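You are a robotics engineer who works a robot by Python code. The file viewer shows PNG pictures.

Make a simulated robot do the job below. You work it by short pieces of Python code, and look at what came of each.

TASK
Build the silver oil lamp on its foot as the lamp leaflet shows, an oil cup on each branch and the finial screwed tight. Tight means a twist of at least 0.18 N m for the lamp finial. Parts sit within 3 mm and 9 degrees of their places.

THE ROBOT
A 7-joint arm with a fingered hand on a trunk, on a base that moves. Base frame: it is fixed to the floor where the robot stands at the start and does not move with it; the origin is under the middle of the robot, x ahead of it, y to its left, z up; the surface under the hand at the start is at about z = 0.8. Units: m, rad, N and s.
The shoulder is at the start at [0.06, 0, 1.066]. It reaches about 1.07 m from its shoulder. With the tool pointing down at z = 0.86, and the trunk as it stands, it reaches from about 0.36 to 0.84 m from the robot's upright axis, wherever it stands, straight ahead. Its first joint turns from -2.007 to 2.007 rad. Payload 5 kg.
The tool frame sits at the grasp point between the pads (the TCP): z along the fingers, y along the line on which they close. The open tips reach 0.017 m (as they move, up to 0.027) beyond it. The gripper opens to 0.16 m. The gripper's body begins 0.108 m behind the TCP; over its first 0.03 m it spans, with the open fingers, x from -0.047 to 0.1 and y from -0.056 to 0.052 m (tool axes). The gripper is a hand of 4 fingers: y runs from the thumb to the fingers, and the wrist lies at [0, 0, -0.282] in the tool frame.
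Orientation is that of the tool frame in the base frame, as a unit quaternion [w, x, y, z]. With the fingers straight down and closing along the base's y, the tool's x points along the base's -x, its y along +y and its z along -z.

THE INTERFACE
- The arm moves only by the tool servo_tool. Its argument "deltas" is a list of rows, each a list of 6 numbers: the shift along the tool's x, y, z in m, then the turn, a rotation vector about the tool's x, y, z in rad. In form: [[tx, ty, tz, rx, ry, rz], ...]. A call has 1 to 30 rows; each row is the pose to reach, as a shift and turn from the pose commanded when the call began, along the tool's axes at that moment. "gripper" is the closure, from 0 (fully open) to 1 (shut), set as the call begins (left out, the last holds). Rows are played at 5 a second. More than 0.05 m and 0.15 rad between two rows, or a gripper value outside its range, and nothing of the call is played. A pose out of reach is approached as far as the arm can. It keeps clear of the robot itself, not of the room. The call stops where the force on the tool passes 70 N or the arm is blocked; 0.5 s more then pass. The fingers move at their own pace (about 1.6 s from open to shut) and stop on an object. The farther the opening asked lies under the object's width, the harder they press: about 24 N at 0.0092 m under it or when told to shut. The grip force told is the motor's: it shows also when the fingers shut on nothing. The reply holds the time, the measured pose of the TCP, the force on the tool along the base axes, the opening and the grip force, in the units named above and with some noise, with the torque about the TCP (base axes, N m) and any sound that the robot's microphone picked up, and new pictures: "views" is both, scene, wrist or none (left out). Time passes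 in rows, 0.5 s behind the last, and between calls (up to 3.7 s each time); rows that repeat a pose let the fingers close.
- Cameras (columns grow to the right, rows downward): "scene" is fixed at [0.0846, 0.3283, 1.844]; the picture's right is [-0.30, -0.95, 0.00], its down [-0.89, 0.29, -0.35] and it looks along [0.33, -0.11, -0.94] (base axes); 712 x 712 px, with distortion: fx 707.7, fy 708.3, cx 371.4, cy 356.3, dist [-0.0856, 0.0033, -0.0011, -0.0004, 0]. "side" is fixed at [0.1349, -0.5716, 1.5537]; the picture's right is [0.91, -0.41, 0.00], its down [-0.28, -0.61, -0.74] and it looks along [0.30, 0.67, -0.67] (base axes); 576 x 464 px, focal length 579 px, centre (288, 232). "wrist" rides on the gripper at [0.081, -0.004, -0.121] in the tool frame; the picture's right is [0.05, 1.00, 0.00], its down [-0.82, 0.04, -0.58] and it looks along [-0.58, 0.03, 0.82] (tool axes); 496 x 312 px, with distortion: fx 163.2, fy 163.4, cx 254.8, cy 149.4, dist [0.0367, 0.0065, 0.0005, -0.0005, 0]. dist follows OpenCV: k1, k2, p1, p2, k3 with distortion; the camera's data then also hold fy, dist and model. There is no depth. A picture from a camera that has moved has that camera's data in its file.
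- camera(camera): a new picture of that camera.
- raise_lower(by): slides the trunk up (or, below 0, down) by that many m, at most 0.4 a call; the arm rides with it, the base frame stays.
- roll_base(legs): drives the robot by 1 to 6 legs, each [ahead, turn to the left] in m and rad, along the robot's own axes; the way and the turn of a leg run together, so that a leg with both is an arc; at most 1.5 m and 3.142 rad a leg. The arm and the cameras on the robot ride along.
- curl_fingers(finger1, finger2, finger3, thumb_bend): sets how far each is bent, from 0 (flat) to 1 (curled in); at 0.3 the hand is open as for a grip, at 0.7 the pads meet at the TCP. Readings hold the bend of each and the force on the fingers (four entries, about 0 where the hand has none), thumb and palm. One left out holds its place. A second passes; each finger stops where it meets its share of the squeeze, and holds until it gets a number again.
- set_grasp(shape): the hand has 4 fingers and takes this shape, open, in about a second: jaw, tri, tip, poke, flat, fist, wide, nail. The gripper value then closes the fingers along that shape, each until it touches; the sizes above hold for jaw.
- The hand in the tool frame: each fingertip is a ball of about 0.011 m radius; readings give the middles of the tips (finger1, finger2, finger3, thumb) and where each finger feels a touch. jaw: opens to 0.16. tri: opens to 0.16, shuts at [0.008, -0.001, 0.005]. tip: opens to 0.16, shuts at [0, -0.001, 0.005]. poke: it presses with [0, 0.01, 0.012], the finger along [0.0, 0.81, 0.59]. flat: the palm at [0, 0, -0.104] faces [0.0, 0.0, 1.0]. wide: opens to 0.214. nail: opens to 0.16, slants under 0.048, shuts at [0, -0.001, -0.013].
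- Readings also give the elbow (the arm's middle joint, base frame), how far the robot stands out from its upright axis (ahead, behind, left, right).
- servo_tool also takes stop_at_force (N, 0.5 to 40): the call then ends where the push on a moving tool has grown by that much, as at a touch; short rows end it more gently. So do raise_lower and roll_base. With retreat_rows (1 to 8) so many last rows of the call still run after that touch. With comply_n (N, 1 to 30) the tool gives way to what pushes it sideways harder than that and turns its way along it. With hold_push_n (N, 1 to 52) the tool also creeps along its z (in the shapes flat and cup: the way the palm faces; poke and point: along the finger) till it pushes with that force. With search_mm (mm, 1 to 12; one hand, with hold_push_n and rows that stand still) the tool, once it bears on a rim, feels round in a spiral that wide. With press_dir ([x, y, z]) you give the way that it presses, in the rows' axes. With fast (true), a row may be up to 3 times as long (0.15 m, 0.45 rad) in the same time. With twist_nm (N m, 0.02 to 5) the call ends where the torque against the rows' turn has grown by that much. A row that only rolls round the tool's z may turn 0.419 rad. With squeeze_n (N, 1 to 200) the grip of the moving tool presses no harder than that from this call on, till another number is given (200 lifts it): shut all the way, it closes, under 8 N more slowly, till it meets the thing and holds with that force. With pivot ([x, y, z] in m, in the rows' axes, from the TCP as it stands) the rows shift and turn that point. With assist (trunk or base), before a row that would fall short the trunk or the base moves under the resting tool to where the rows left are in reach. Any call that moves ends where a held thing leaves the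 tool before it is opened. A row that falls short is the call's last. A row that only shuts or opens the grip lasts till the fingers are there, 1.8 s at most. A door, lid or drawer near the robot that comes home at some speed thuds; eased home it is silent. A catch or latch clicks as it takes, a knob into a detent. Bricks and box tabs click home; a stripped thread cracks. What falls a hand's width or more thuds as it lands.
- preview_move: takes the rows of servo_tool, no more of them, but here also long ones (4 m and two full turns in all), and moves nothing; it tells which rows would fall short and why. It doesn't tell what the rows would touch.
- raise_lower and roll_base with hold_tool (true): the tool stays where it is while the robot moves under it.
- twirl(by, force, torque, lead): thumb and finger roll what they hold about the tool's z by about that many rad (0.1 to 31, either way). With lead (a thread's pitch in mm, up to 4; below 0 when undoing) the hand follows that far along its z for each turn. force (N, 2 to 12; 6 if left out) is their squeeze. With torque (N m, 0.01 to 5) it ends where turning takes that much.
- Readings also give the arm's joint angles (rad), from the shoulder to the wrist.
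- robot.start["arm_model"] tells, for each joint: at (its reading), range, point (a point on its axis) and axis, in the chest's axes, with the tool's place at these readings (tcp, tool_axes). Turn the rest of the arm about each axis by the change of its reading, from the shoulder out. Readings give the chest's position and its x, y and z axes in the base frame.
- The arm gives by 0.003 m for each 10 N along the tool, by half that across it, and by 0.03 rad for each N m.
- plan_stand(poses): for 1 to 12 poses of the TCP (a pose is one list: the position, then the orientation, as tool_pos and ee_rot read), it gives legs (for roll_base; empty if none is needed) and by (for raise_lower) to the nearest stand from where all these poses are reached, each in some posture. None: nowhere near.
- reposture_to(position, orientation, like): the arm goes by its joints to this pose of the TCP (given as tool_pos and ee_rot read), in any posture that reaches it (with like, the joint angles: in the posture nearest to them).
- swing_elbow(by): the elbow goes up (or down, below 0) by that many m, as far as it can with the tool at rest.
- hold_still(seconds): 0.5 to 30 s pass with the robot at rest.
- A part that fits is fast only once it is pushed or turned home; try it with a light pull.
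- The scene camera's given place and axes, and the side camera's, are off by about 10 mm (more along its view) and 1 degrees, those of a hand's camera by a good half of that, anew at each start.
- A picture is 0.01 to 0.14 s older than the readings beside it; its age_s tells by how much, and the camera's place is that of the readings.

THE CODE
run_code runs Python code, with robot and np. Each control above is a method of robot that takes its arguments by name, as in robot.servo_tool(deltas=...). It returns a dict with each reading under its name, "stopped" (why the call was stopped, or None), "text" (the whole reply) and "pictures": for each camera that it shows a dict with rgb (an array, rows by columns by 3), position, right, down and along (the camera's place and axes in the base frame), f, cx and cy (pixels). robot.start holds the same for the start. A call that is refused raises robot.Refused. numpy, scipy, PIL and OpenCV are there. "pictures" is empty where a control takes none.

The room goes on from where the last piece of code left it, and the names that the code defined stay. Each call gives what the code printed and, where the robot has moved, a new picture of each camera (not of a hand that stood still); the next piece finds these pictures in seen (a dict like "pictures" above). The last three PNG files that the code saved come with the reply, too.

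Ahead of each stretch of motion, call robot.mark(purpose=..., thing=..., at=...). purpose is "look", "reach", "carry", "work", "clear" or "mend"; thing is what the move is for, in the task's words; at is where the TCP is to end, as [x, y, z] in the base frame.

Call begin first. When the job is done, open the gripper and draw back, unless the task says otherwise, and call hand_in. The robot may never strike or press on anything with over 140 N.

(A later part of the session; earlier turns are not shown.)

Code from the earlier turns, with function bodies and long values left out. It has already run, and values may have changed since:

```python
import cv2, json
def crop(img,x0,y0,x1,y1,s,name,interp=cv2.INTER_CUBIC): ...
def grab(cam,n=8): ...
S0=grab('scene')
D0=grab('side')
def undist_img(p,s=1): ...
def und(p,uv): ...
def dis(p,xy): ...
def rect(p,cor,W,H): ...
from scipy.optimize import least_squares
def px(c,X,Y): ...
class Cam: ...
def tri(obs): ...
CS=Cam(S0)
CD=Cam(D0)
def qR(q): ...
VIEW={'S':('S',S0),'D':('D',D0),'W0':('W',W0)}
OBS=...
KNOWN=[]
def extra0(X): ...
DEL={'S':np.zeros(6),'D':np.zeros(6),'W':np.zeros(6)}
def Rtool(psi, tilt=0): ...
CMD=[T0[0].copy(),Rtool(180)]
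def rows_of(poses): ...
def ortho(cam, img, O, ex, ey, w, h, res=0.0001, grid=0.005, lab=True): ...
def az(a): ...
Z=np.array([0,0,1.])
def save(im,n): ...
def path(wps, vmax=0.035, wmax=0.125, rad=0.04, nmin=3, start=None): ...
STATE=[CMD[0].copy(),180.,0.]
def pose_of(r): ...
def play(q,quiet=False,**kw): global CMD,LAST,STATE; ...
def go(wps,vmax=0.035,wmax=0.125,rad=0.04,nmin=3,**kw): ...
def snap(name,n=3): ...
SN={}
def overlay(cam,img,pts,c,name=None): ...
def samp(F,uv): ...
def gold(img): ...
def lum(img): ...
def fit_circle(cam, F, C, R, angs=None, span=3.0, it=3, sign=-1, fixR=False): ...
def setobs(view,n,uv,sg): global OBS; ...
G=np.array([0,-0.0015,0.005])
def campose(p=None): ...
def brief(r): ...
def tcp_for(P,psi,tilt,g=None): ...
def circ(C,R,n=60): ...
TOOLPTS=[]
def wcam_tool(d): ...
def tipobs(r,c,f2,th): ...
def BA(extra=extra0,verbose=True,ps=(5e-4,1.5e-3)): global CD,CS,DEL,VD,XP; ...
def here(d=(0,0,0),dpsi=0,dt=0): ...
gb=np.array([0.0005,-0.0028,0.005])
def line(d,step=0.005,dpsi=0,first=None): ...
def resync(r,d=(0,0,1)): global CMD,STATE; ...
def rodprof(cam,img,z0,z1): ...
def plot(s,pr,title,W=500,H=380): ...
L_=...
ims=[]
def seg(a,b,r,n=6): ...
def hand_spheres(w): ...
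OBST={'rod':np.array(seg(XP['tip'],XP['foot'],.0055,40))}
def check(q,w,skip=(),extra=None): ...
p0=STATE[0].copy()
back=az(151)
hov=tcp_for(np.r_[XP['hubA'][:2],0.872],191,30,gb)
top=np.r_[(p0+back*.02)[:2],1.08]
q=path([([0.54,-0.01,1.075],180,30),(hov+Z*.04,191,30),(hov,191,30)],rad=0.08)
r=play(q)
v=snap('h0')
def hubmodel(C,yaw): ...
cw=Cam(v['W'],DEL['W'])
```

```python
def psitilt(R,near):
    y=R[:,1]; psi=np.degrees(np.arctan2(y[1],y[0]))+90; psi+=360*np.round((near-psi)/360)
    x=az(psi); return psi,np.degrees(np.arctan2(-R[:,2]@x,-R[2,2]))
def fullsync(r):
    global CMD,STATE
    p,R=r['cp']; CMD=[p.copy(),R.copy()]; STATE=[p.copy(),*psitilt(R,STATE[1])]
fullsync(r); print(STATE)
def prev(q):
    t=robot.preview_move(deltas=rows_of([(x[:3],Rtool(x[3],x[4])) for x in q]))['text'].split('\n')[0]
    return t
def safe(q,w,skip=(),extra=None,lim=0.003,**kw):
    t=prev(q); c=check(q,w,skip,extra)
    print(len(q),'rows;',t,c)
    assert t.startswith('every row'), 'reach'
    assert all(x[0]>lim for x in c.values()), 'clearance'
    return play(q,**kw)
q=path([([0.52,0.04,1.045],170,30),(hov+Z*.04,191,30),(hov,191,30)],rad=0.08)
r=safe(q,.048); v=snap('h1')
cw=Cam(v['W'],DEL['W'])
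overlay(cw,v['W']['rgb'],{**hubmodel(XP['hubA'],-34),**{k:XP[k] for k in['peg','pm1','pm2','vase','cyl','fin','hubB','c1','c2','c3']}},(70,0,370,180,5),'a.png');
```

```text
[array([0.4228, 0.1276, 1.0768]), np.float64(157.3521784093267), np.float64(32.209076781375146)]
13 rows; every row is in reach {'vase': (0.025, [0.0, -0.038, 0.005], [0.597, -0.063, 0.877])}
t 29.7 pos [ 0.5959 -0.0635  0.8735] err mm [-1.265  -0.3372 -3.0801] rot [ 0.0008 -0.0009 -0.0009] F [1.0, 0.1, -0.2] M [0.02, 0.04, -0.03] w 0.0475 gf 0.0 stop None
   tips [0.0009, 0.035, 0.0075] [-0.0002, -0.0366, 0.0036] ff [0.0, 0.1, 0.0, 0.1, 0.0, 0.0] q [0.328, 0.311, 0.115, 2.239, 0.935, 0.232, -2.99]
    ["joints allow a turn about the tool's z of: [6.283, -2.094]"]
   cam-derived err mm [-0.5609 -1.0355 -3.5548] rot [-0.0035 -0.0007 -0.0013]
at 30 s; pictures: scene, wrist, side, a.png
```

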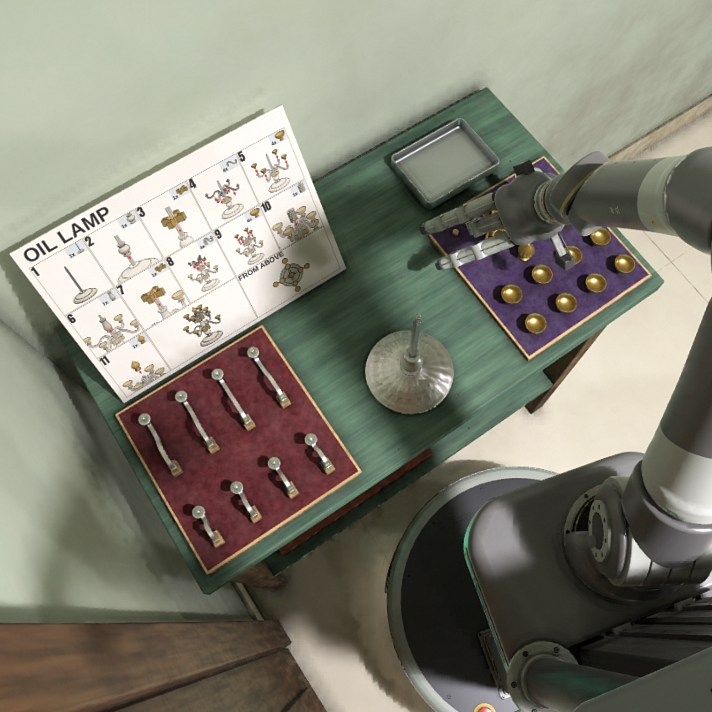

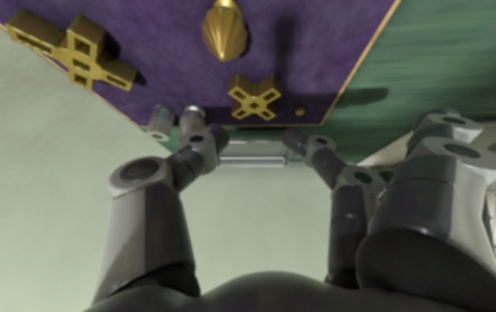

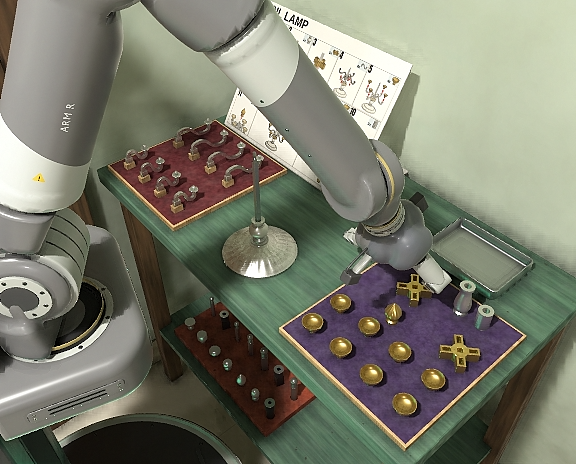

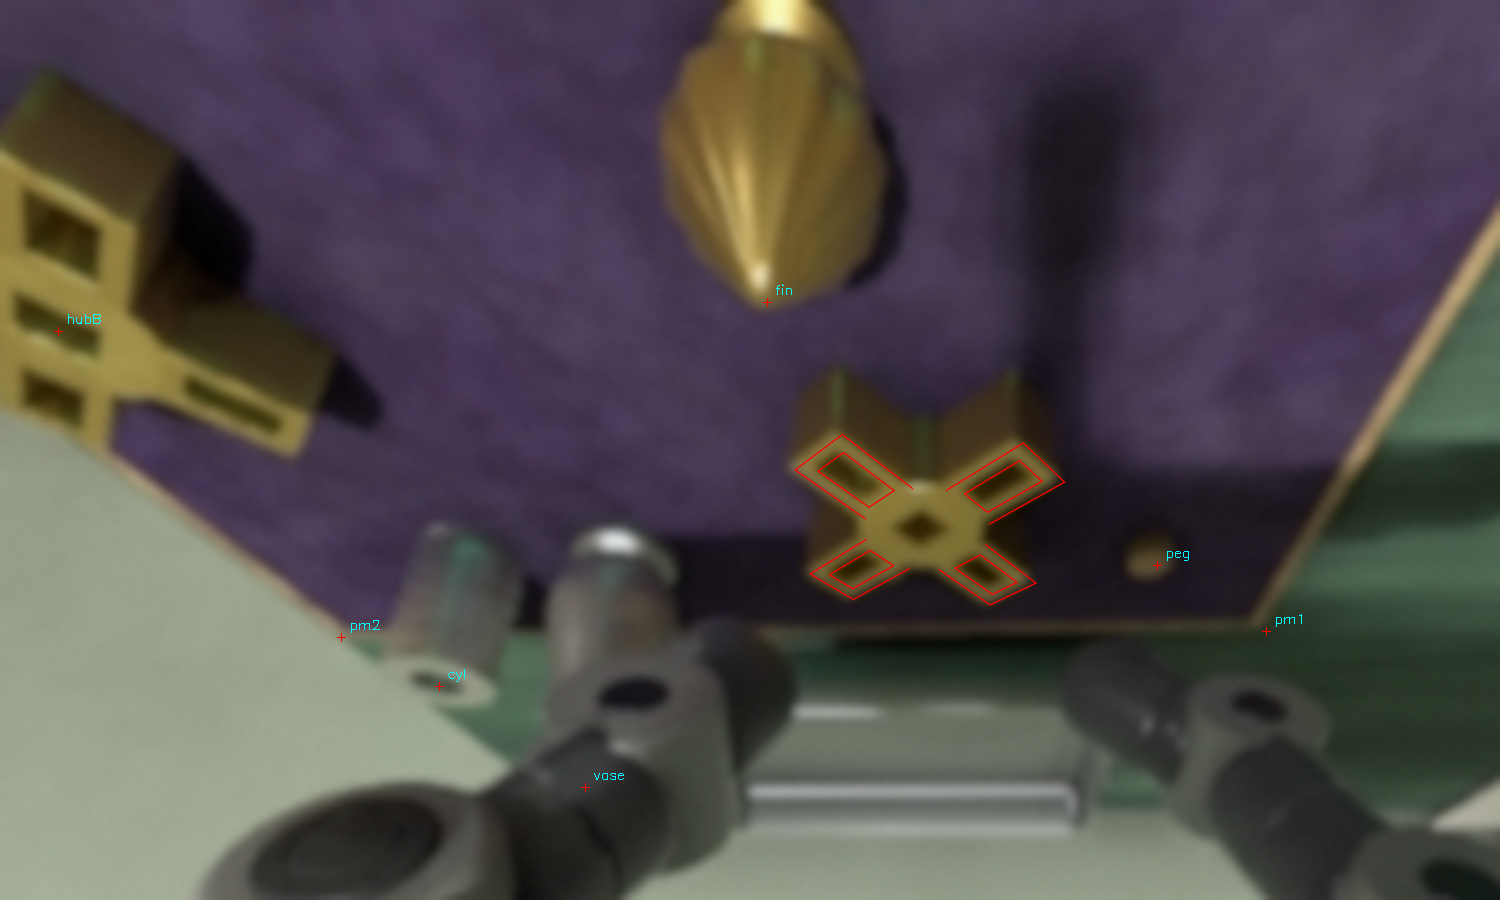

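```python
def adapt(r,g=1.0,ax=(1,1,1)):
    global CMD,STATE
    e=(0.7*r['cp'][0]+0.3*np.array(r['tool_pos'])-CMD[0])*g*np.array(ax); CMD[0]=CMD[0]+e; STATE[0]=CMD[0].copy()
adapt(r)
VIEW['Wh1']=('W',SN['h1']['W']); VIEW['Wh0']=('W',SN['h0']['W'])
c=(70,0,5)
for n,xy,sg in [('hubA',(920,527),.25),('hubB',(57,326),.4),('fin',(761,300),.7),('cyl',(438,682),.4),('pm1',(1262,630),.6)]: setobs('Wh1',n,px(c,*xy),sg)
c=(130,0,6)
for n,xy,sg in [('hubA',(502,573),.3),('peg',(634,541),.4),('pm1',(752,545),.6),('tip',(877,468),.7),('fin',(335,535),.8)]: setobs('Wh0',n,px(c,*xy),sg)
cam=Cam(SN['h0']['W'],DEL['W']); F=gold(SN['h0']['W']['rgb'])
for i in range(1,9):
    n='c%d'%i; C,uv2,b,rms=fit_circle(cam,F,XP[n],0.0165); setobs('Wh0',n,uv2,.35)
# rod axis seen in wrist views
LINES=[]
for nm,z,off in [('b5',.94,-1.1),('b6',.935,-1.05),('b6',.91,-0.85),('b4',.957,-.25),('b3',.985,-.25)]:
    VIEW['W'+nm]=('W',SN[nm]['W']); cam=Cam(SN[nm]['W'],DEL['W']); vv=cam.t-XP['tip']; a_=np.degrees(np.arctan2(vv[1],vv[0]))
    LINES.append(('W'+nm,z,cam.proj(np.r_[XP['tip'][:2],z]+az(a_+90)*off*1e-3),.25))
for vw,cam,z in [('S',CS,.92),('S',CS,.985),('D',CD,.915),('D',CD,.985)]: LINES.append((vw,z,cam.proj(np.r_[XP['tip'][:2],z]),.12))
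tipobs({'fingertips':[0,[0,.0345,.0063],0,[0,-.0368,.004]]},(130,0,6),(982,836),(519,824))
def BA(extra=extra0,verbose=True,ps=(4e-4,1.5e-3)):
    global DEL,XP,CS,CD,VD
    names=sorted({o[1] for o in OBS}); 
    cams={k:Cam(p,DEL[t]) for k,(t,p) in VIEW.items()}
    X0=[XP[n] if n in XP else tri([(cams[o[0]],o[2]) for o in OBS if o[1]==n])[0] for n in names]
    wv=[k for k,(t,p) in VIEW.items() if t=='W']
    x0=np.r_[DEL['S'],DEL['D'],DEL['W'],np.zeros(6*len(wv)),np.ravel(X0)]
    o0=18+6*len(wv); idx={n:i for i,n in enumerate(names)}
    byv={k:[o for o in OBS if o[0]==k] for k in VIEW}
    byv={k:(ol,[idx[o[1]] for o in ol],np.array([o[2] for o in ol]),np.array([o[3] for o in ol])[:,None]) for k,ol in byv.items() if ol}
    TX=np.array([t[0] for t in TOOLPTS]); TU=np.array([t[1] for t in TOOLPTS]); TS=np.array([t[2] for t in TOOLPTS])[:,None]
    cache={}
    def gc(k,d):
        key=(k,d.tobytes())
        if key not in cache: cache[key]=Cam(VIEW[k][1],d)
        return cache[key]
    def res(x,full=False):
        D={'S':x[:6],'D':x[6:12],'W':x[12:18]}; Xs=x[o0:].reshape(-1,3); X=dict(zip(names,Xs))
        cams={k:gc(k,D[t]+(x[18+6*wv.index(k):24+6*wv.index(k)] if t=='W' else 0)) for k,(t,p) in VIEW.items()}
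        r=[]; info=[]
        for k,(ol,ii,uv,sg) in byv.items():
            e=cams[k].proj(Xs[ii])-uv; r+=list((e/sg).ravel())
            if full: info+=[(k,o[1],ee) for o,ee in zip(ol,e)]
        for k,Xk,uv,sg in KNOWN:
            e=cams[k].proj(Xk)-uv; r+=list(e/sg); info.append((k,'known',e))
        for k,z,uv,sg in LINES:
            a,b=cams[k].proj(np.array([np.r_[X['tip'][:2],z-.003],np.r_[X['tip'][:2],z+.003]])); t=(b-a)/np.linalg.norm(b-a)
            e=t[0]*(uv-a)[1]-t[1]*(uv-a)[0]; r.append(e/sg); info.append((k,'line',np.array([e])))
        e=wcam_tool(D['W']).proj(TX)-TU; r+=list((e/TS).ravel()); info+=[('tool','tip',ee) for ee in e]
        r+=extra(X)
        s=np.array([.008,.008,.012,.012,.012,.012])
        r+=list(D['S']/s)+list(D['D']/s)+list(D['W']/(s*.55))
        r+=list((x[18:o0].reshape(-1,6)/np.array([ps[0]]*3+[ps[1]]*3)).ravel())
        return (info,X,D,dict(zip(wv,x[18:o0].reshape(-1,6)))) if full else np.array(r)
    r=least_squares(res,x0,loss='soft_l1',f_scale=2,x_scale='jac',max_nfev=20)
    info,X_,DEL,VD=res(r.x,True); XP.update(X_)
    cov=np.linalg.inv(r.jac.T@r.jac); sd=np.sqrt(np.diag(cov))
    CS=Cam(S0,DEL['S']); CD=Cam(D0,DEL['D'])
    if verbose:
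        print('cost',r.cost,len(r.fun)-len(r.x),DEL,sd[12:18]); print({k:np.round(x*1e3,1) for k,x in VD.items()})
        for k,n,e in info:
            if np.abs(e).max()>0.8: print('  res',k,n,e)
        for n in (names if verbose is True else verbose): print(n,XP[n],sd[o0+3*idx[n]:o0+3*idx[n]+3])
BA(verbose=['ball','tip','foot','hubA','hubB','pm1','L1','c4'])
tg=tcp_for(np.r_[XP['hubA'][:2],XP['hubA'][2]-0.0045],191,30,[0,-.002,.005]); print(tg,STATE)
q=path([(tg,191,30)],vmax=.012); print(prev(q),check(q,.048))
```

```text
cost 55.094785623398494 194 {'S': array([ 0.0012, -0.0015, -0.0208,  0.0012,  0.0099,  0.0113]), 'D': array([ 0.0046, -0.0021, -0.0057, -0.0024,  0.0004,  0.0107]), 'W': array([-0.0026,  0.0023, -0.0023, -0.014 ,  0.0036,  0.0119])} [0.0005 0.0004 0.0008 0.002  0.002  0.0018]
{'W0': array([ 0.1,  0.2,  0.1, -0.2, -1.3,  0.4]), 'Wb0': array([-0.1, -0.2,  0.2,  0.1,  0.6,  0.3]), 'Wb1': array([ 0.1,  0.1, -0.1, -0.9,  0.8, -0.4]), 'Wh1': array([ 0.2,  0.2, -0.2, -0.4,  0.1, -0.2]), 'Wh0': array([ 0.1, -0.1, -0. ,  0.5,  0.5,  0.6]), 'Wb5': array([-0.3, -0. , -0. ,  0. , -0.4,  0.2]), 'Wb6': array([-0.2, -0. ,  0. ,  0. , -0.3,  0.2]), 'Wb4': array([ 0.1,  0. , -0. , -0. ,  0.3,  0.1]), 'Wb3': array([ 0.1,  0. ,  0. , -0. ,  0.2,  0.1])}
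  res D h0_fp [0.2866 1.2869]
  res Wb1 peg [0.9215 0.0061]
  res D known [-1.4924 -3.3881]
  res tool tip [-1.4191 -0.842 ]
  res tool tip [-1.5166  0.7075]
  res tool tip [ 0.8619 -1.416 ]
  res tool tip [1.6132 0.9468]
ball [ 0.5235 -0.0122  0.8597] [0.0007 0.0005 0.0006]
tip [0.4071 0.1504 1.0251] [0.0007 0.0005 0.0009]
foot [0.4071 0.1504 0.8341] [0.0008 0.0006 0.0015]
hubA [ 0.6002 -0.0664  0.8307] [0.0007 0.0005 0.0007]
hubB [ 0.5902 -0.2032  0.8308] [0.0009 0.0008 0.0007]
pm1 [0.6408 0.0427 0.8127] [0.0009 0.0007 0.0009]
L1 [0.5004 0.3753 0.8433] [0.0009 0.0011 0.0011]
c4 [ 0.4697 -0.0455  0.835 ] [0.0007 0.0005 0.0007]
[ 0.5974 -0.0649  0.8305] [array([ 0.5964, -0.064 ,  0.8732]), np.float64(191.0), np.float64(30.0)]
every row is in reach {'vase': (0.0224, [0.0, -0.051, -0.017], [0.597, -0.065, 0.831])}
at 30 s; pictures: scene, wrist, side
```

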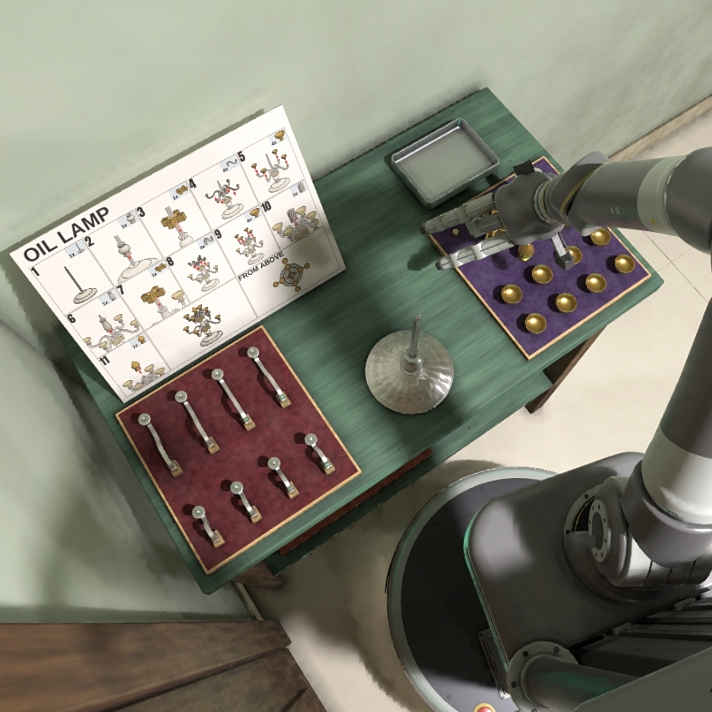

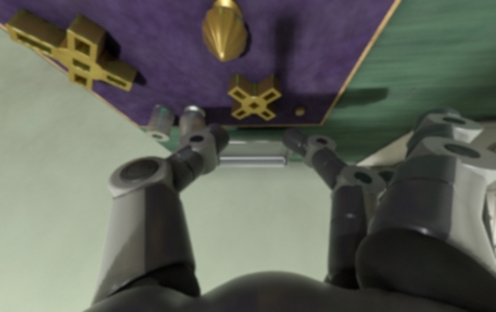

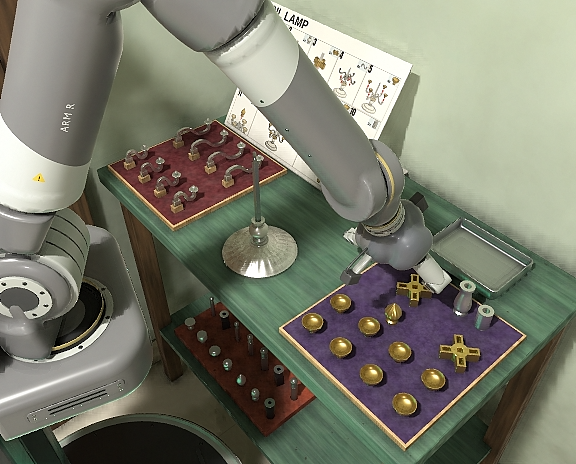

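```python
r=play(q,stop_at_force=5); v=snap('h2')
cw=Cam(v['W'],DEL['W']); p,R=r['cp']
print((XP['hubA']-p)@R, XP['hubA']-(p+R@G), r['bend'], r['fingertips'])
overlay(cw,v['W']['rgb'],{**hubmodel(XP['hubA'],-34),'f2':p+R@np.array(r['fingertips'][1]),'th':p+R@np.array(r['fingertips'][3])},(180,80,330,190,9),'a.png');
```

```text
t 31.9 pos [ 0.5983 -0.0651  0.8326] err mm [ 0.9138 -0.2055  2.0687] rot [-0.0026 -0.0007 -0.0041] F [-0.5, -0.1, 0.2] M [-0.01, 0.02, 0.04] w 0.0475 gf 0.1 stop None
   tips [0.0009, 0.035, 0.0075] [-0.0002, -0.0366, 0.0036] ff [0.0, 0.0, 0.1, 0.0, 0.0, 0.0] q [0.649, 0.452, 0.471, 2.241, 0.988, 0.033, -3.028]
    ["joints allow a turn about the tool's z of: [6.283, -3.84]"]
   cam-derived err mm [ 1.3978 -1.3009  3.0109] rot [-0.0036 -0.0001 -0.0019]
[ 0.0002 -0.0004  0.0032] [-0.0013  0.0008  0.0015] [0.01, 0.58, 0.02, 0.58] [[0.0303, 0.1255, -0.015], [0.0009, 0.035, 0.0075], [-0.0302, 0.1254, -0.0156], [-0.0002, -0.0366, 0.0036]]
at 32 s; pictures: scene, wrist, side, a.png
```

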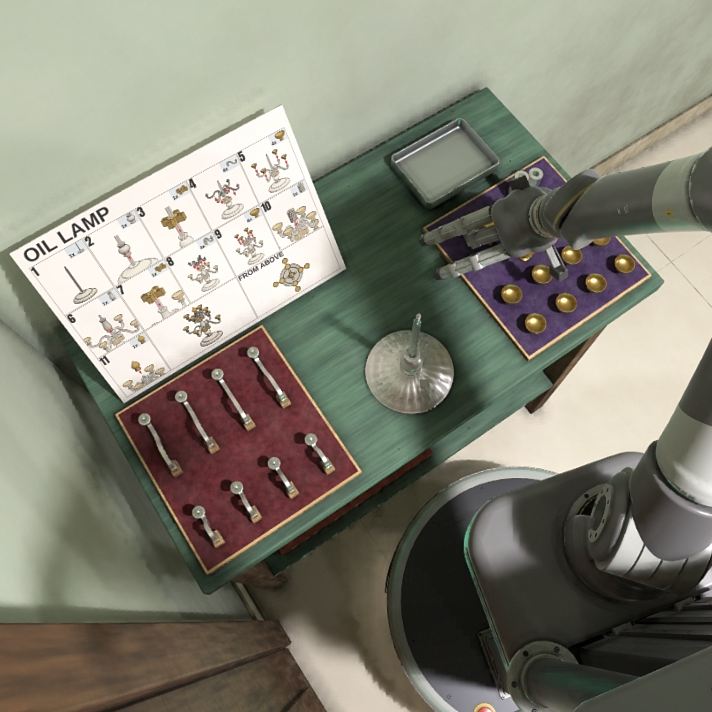

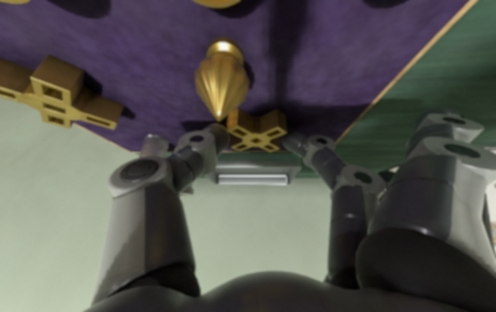

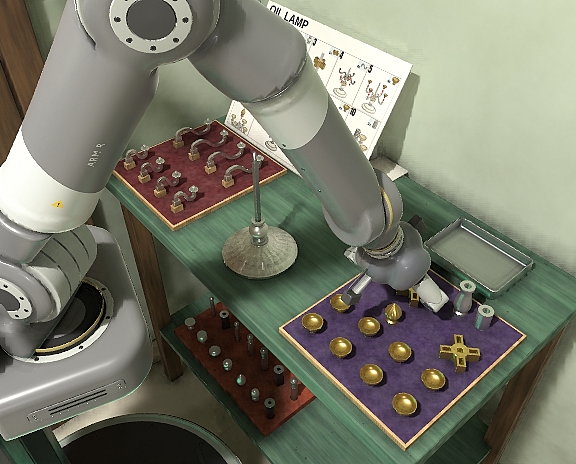

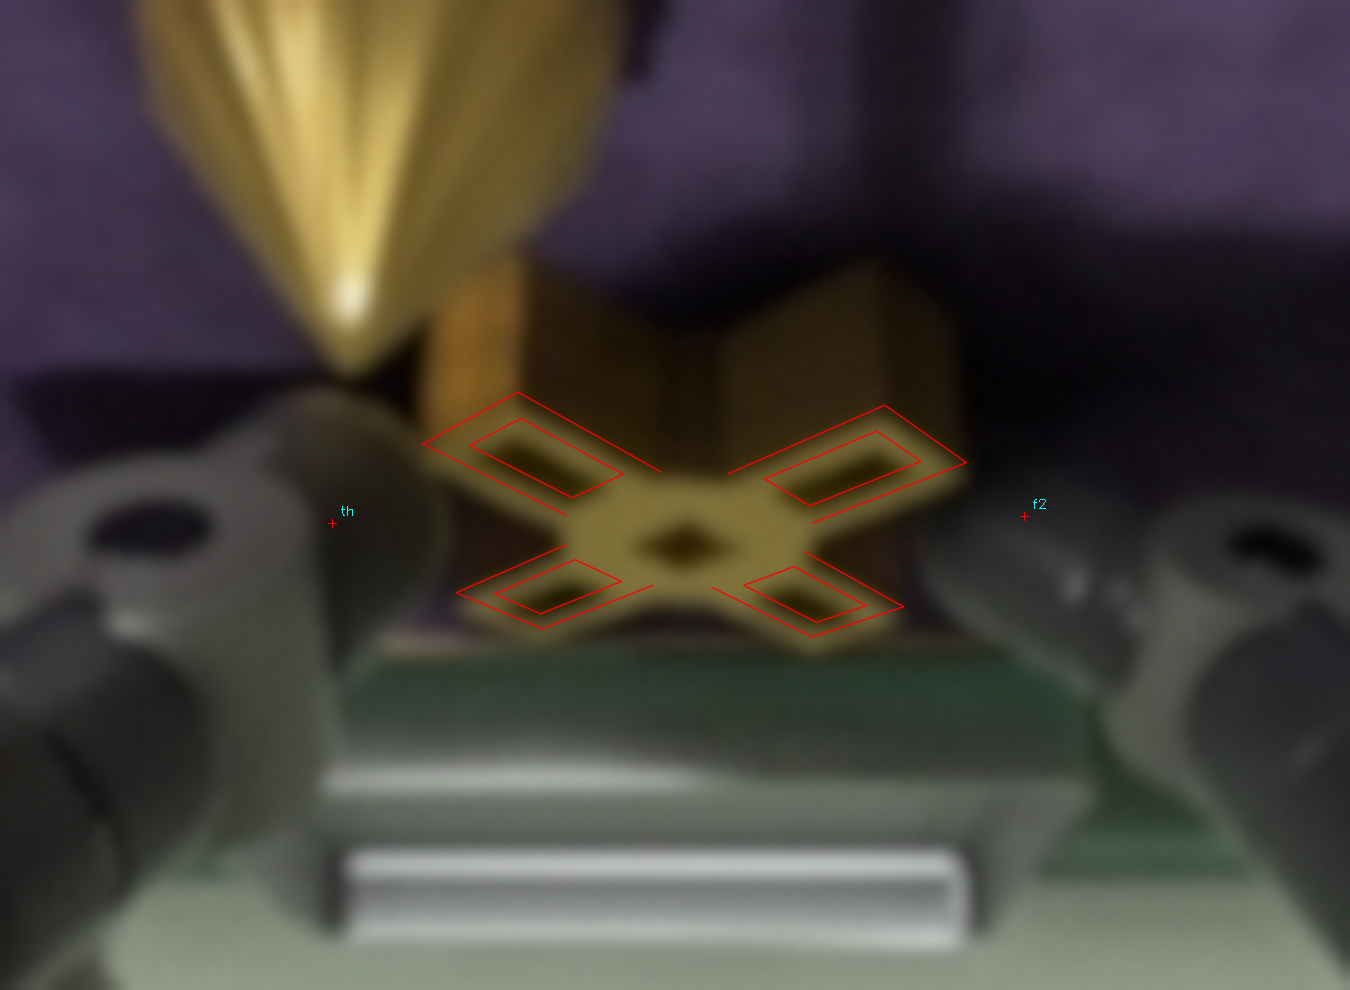

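```python
adapt(r)
d=np.array([-0.0008,0.0005,-0.0025])
q=[here(d)]*5; print(prev(q))
r=play(q,gripper=1.0,squeeze_n=18); v=snap('h3')
cw=Cam(v['W'],DEL['W']); p,R=r['cp']
print((XP['hubA']-p)@R, XP['hubA']-(p+R@G), r['bend'], r['fingertips'])
overlay(cw,v['W']['rgb'],{**hubmodel(XP['hubA'],-34),'f2':p+R@np.array(r['fingertips'][1]),'th':p+R@np.array(r['fingertips'][3])},(180,80,330,190,9),'a.png');
```

```text
every row is in reach
t 33.4 pos [ 0.5992 -0.0668  0.8315] err mm [ 1.3611 -1.4333  0.7405] rot [-0.0043 -0.0033 -0.0045] F [0.9, -0.2, 4.0] M [-0.07, -0.03, 0.03] w 0.0236 gf 18.1 stop None
   tips [0.0002, 0.019, 0.0054] [0.0002, -0.026, 0.0038] ff [0.0, 14.3, 0.0, 0.1, 15.0, 0.0] q [0.667, 0.457, 0.49, 2.246, 0.991, 0.014, -3.028]
    ['mean force: [0.21, -1.13, 3.08]', 'touch: [-, [-0.0001, 0.0152, 0.0096], -, [0.0014, -0.0222, 0.0071]]', "joints allow a turn about the tool's z of: [6.283, -3.84]"]
   cam-derived err mm [ 0.4474 -1.8918  0.4944] rot [-0.0074 -0.0018 -0.0053]
[-0.0015  0.0005  0.0015] [-0.0008  0.0019  0.0038] [0.06, 0.66, 0.06, 0.63] [[0.0293, 0.1199, -0.0092], [0.0002, 0.019, 0.0054], [-0.0305, 0.1186, -0.0106], [0.0002, -0.026, 0.0038]]
at 33 s; pictures: scene, wrist, side, a.png
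```

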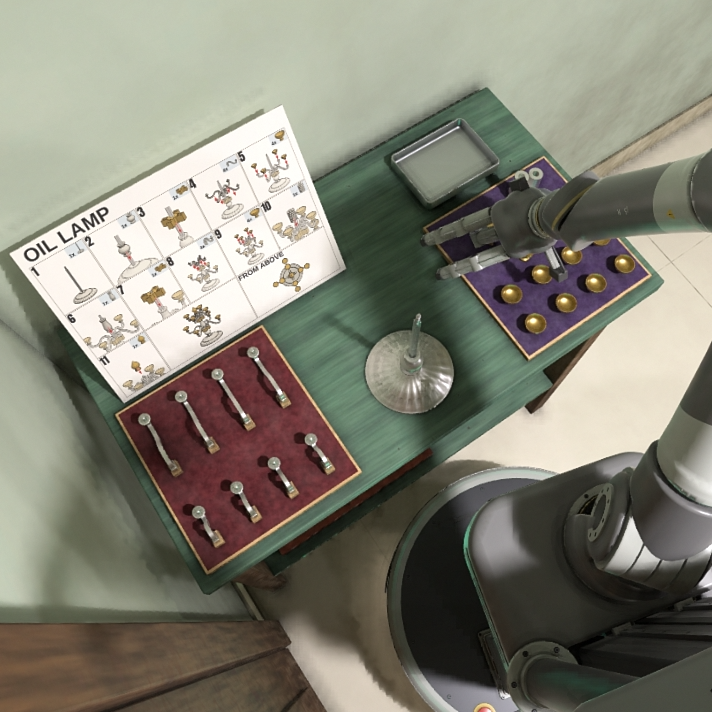

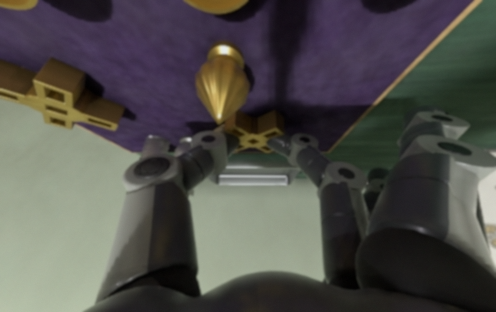

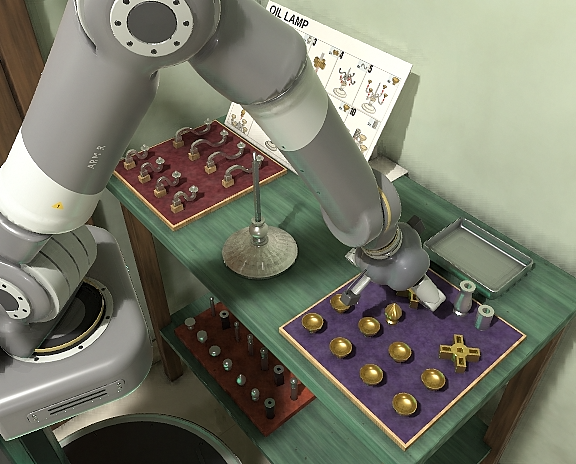

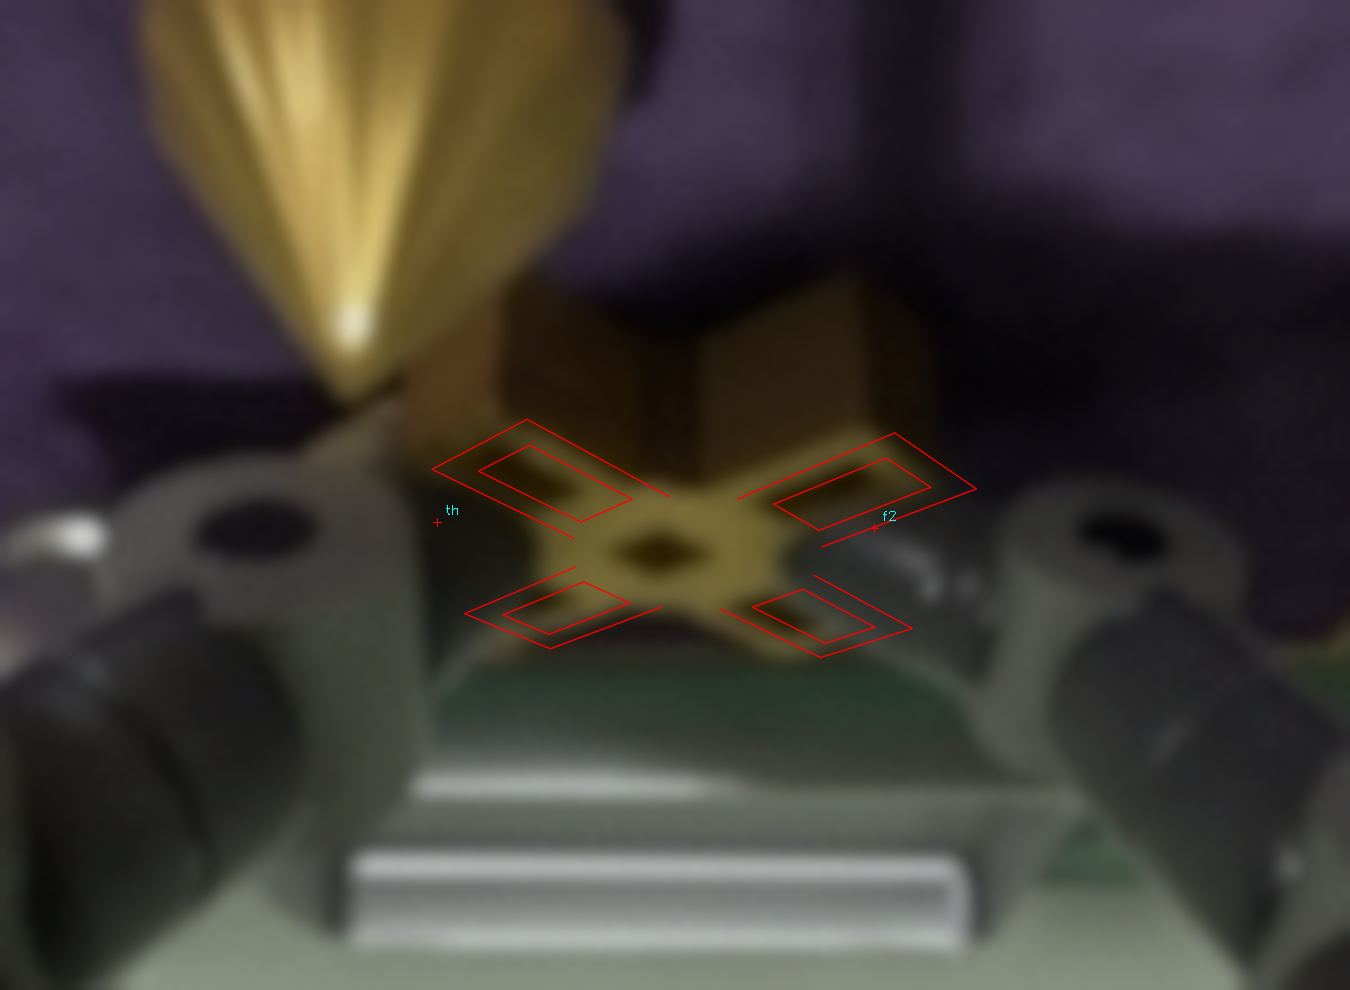

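```python
robot.mark(purpose='carry',thing='lower hub',at=[0.405,0.153,0.9])
q=path([(STATE[0]+[0,0.003,0.07],189,30)],vmax=.018)
r=safe(q,.024); v=snap('h4')
cw=Cam(v['W'],DEL['W']); p,R=r['cp']; print(r['bend'])
Hc=p+R@np.array([0,-0.003,0.005])+Z*.0035
overlay(cw,v['W']['rgb'],{**hubmodel(Hc,STATE[1]-225),'f2':p+R@np.array(r['fingertips'][1]),'th':p+R@np.array(r['fingertips'][3])},(180,80,330,190,9),'a.png');
```

```text
7 rows; every row is in reach {'vase': (0.0282, [0.0, -0.039, -0.017], [0.598, -0.065, 0.834])}
t 35.2 pos [ 0.5972 -0.0627  0.9015] err mm [-0.6389 -0.3333  0.7405] rot [ 0.0023  0.0002 -0.0031] F [-0.5, 0.3, -2.1] M [0.0, 0.01, 0.01] w 0.0228 gf 17.9 stop None
   tips [0.0002, 0.019, 0.0054] [0.0008, -0.0247, 0.0029] ff [0.0, 15.5, 0.0, 0.0, 15.7, 0.0] q [0.452, 0.258, 0.264, 2.231, 0.539, 0.239, -2.559]
    ['touch: [-, [0.001, 0.0143, 0.0081], -, [-0.0011, -0.0184, 0.0026]]', "joints allow a turn about the tool's z of: [6.283, -1.92]"]
   cam-derived err mm [-0.284  -1.0902  0.9202] rot [-0.0024 -0.     -0.004 ]
[0.27, 0.66, 0.27, 0.63]
at 35 s; pictures: scene, wrist, side, a.png
```

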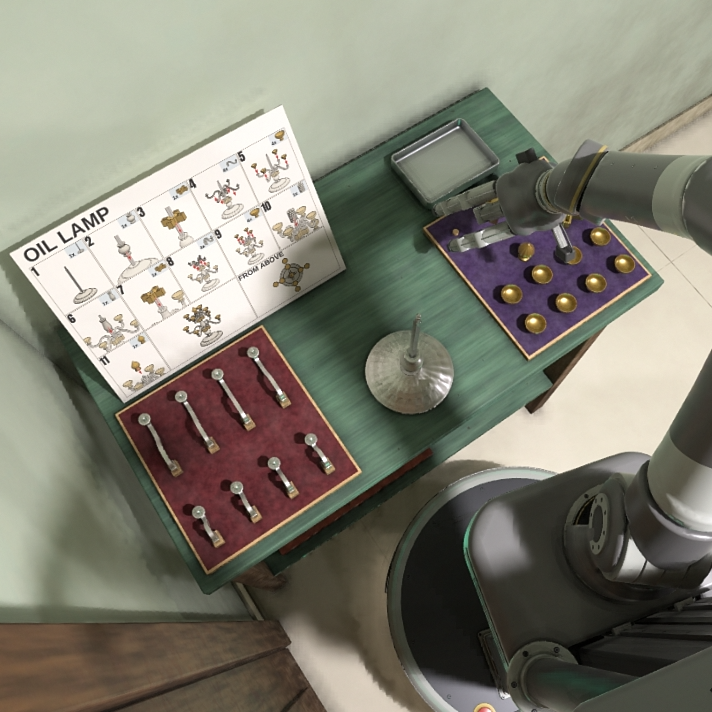

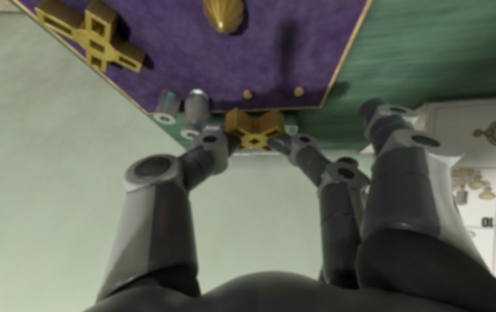

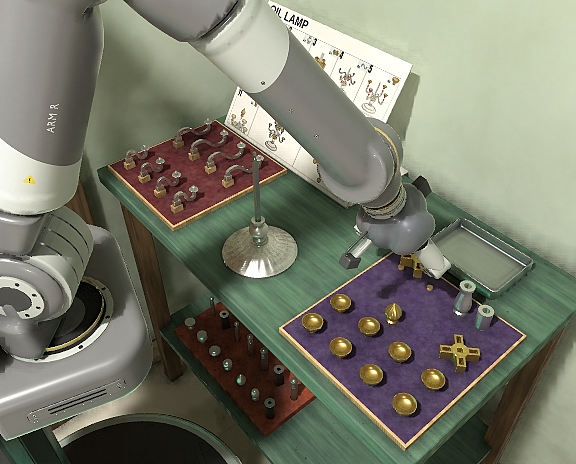

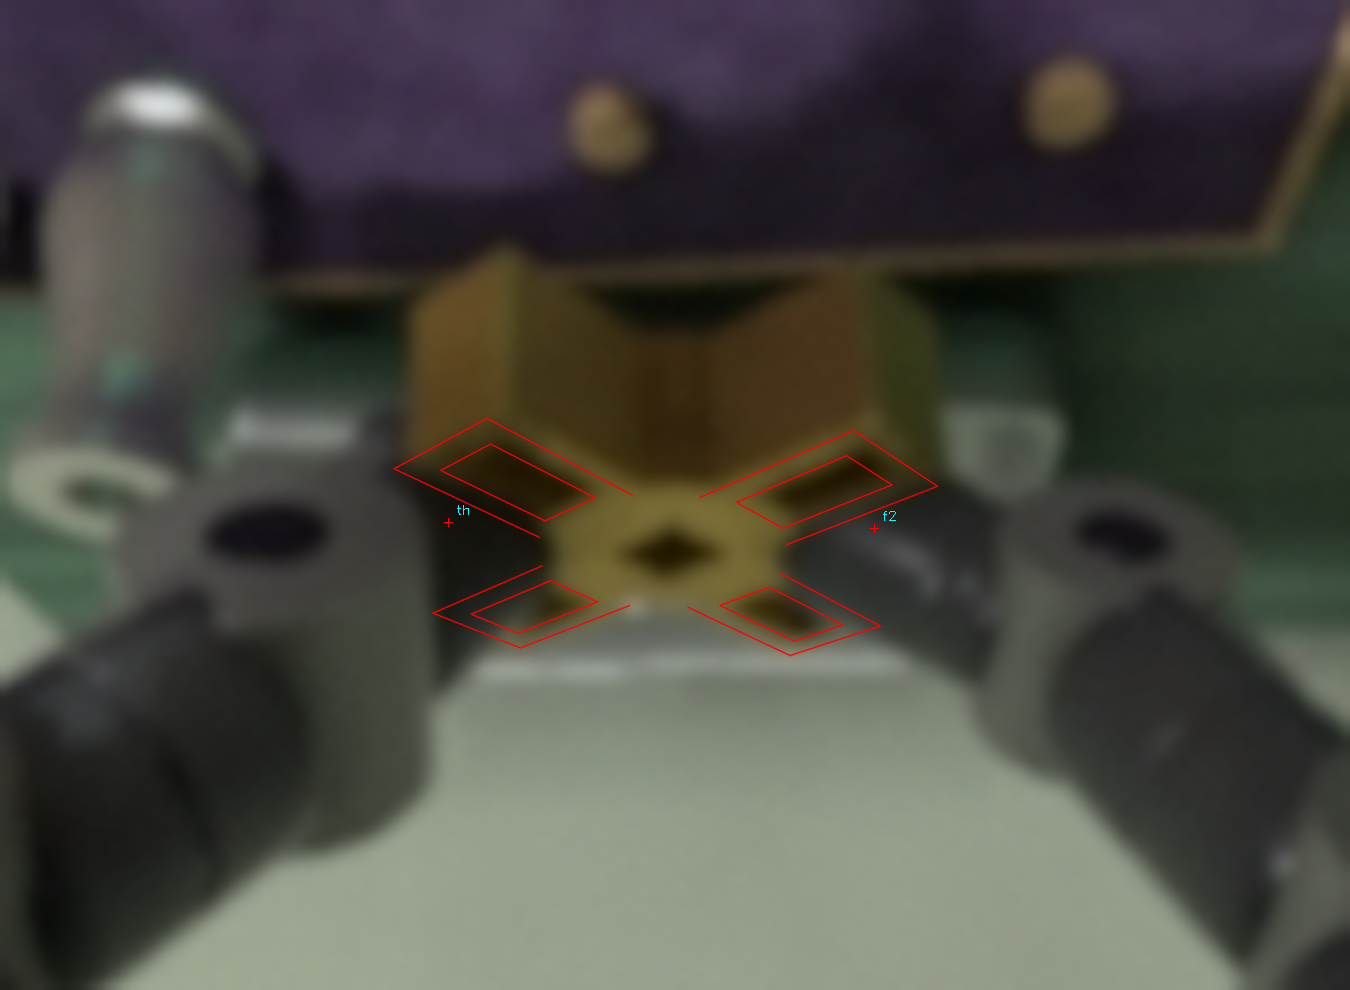

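```python
gh=np.array([0,-0.0025,0.005]); Rl=Rtool(0,30)
hubS=np.array([np.r_[gh+Rl.T@(az(45+90*k)*rr-Z*.0064),.011] for k in range(4) for rr in(0,.012,.022)])
OBST['rod']=np.array(seg(XP['tip'],XP['foot'],.0055,40))
tgt=tcp_for(np.r_[XP['tip'][:2],1.049],142,30,gh)
q=path([([0.55,0.01,1.04],170,30),(tgt+[0.03,-0.02,0.028],145,30),(tgt+[0,0,0.012],142,30),(tgt,142,30)],rad=0.06,vmax=.03)
r=safe(q,.024,extra=hubS); v=snap('h5')
def show_hub(v,r,yaw):
    cw=Cam(v['W'],DEL['W']); p,R=r['cp']; Hc=p+R@gh+Z*.0026; print('hub',Hc,Hc-XP['tip'])
    M={**hubmodel(Hc,yaw),'c':Hc,'b':Hc-Z*.018,'tip':XP['tip'],'rod':np.array([XP['tip'],XP['foot']])}
    overlay(cw,v['W']['rgb'],M,(200,50,310,180,9),'a.png');
    overlay(CD,v['D']['rgb'],M,(220,110,295,195,13),'b.png');
show_hub(v,r,7)
```

```text
16 rows; every row is in reach {'rod': (0.001, [0.003, -0.002, 0.011], [0.407, 0.154, 1.053])}
Traceback (most recent call last):
  File "code29", line 7, in <module>
    r=safe(q,.024,extra=hubS); v=snap('h5')
  File "code24", line 16, in safe
    assert all(x[0]>lim for x in c.values()), 'clearance'
           ~~~^^^^^^^^^^^^^^^^^^^^^^^^^^^^^^
AssertionError: clearance
at 35 s; pictures: scene, wrist, side
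```

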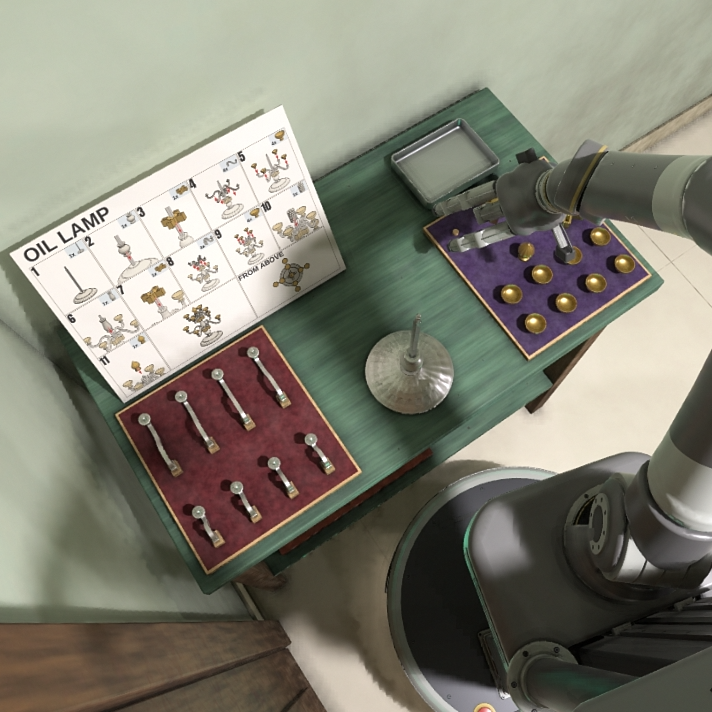

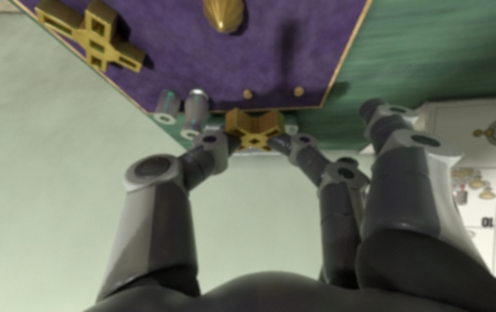

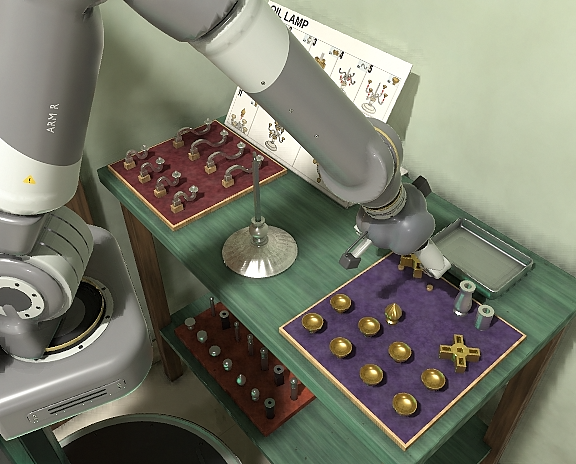

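```python
r=safe(q,.024,extra=hubS,lim=0); v=snap('h5')
def show_hub(v,r,yaw):
    cw=Cam(v['W'],DEL['W']); p,R=r['cp']; Hc=p+R@gh+Z*.0026; print('hub',Hc,Hc-XP['tip'])
    M={**hubmodel(Hc,yaw),'c':Hc,'b':Hc-Z*.018,'tip':XP['tip'],'rod':np.array([XP['tip'],XP['foot']])}
    overlay(cw,v['W']['rgb'],M,(200,50,310,180,9),'a.png');
    overlay(CD,v['D']['rgb'],M,(220,110,295,195,13),'b.png');
show_hub(v,r,7)
```

```text
16 rows; every row is in reach {'rod': (0.001, [0.003, -0.002, 0.011], [0.407, 0.154, 1.053])}
t 38.7 pos [0.4054 0.1554 1.0531] err mm [-1.2988  1.4616 -0.2301] rot [ 0.0018 -0.0014  0.0013] F [-0.2, -0.3, -1.5] M [0.0, 0.03, -0.01] w 0.0228 gf 18.0 stop None
   tips [0.0002, 0.019, 0.0054] [0.0008, -0.0247, 0.0029] ff [0.1, 16.0, 0.0, 0.1, 16.2, 0.0] q [-0.108, -0.216, 0.62, 2.253, -0.789, 1.187, -0.271]
    ['touch: [-, [0.0009, 0.0143, 0.0072], -, [0.0, -0.0179, 0.0033]]', "joints allow a turn about the tool's z of: [1.92, -2.793]"]
   cam-derived err mm [-3.5657 -0.5961 -0.766 ] rot [-0.0007  0.0002 -0.002 ]
hub [0.4036 0.1498 1.0508] [-0.0036 -0.0006  0.0257]
at 39 s; pictures: scene, wrist, side, a.png, b.png
```

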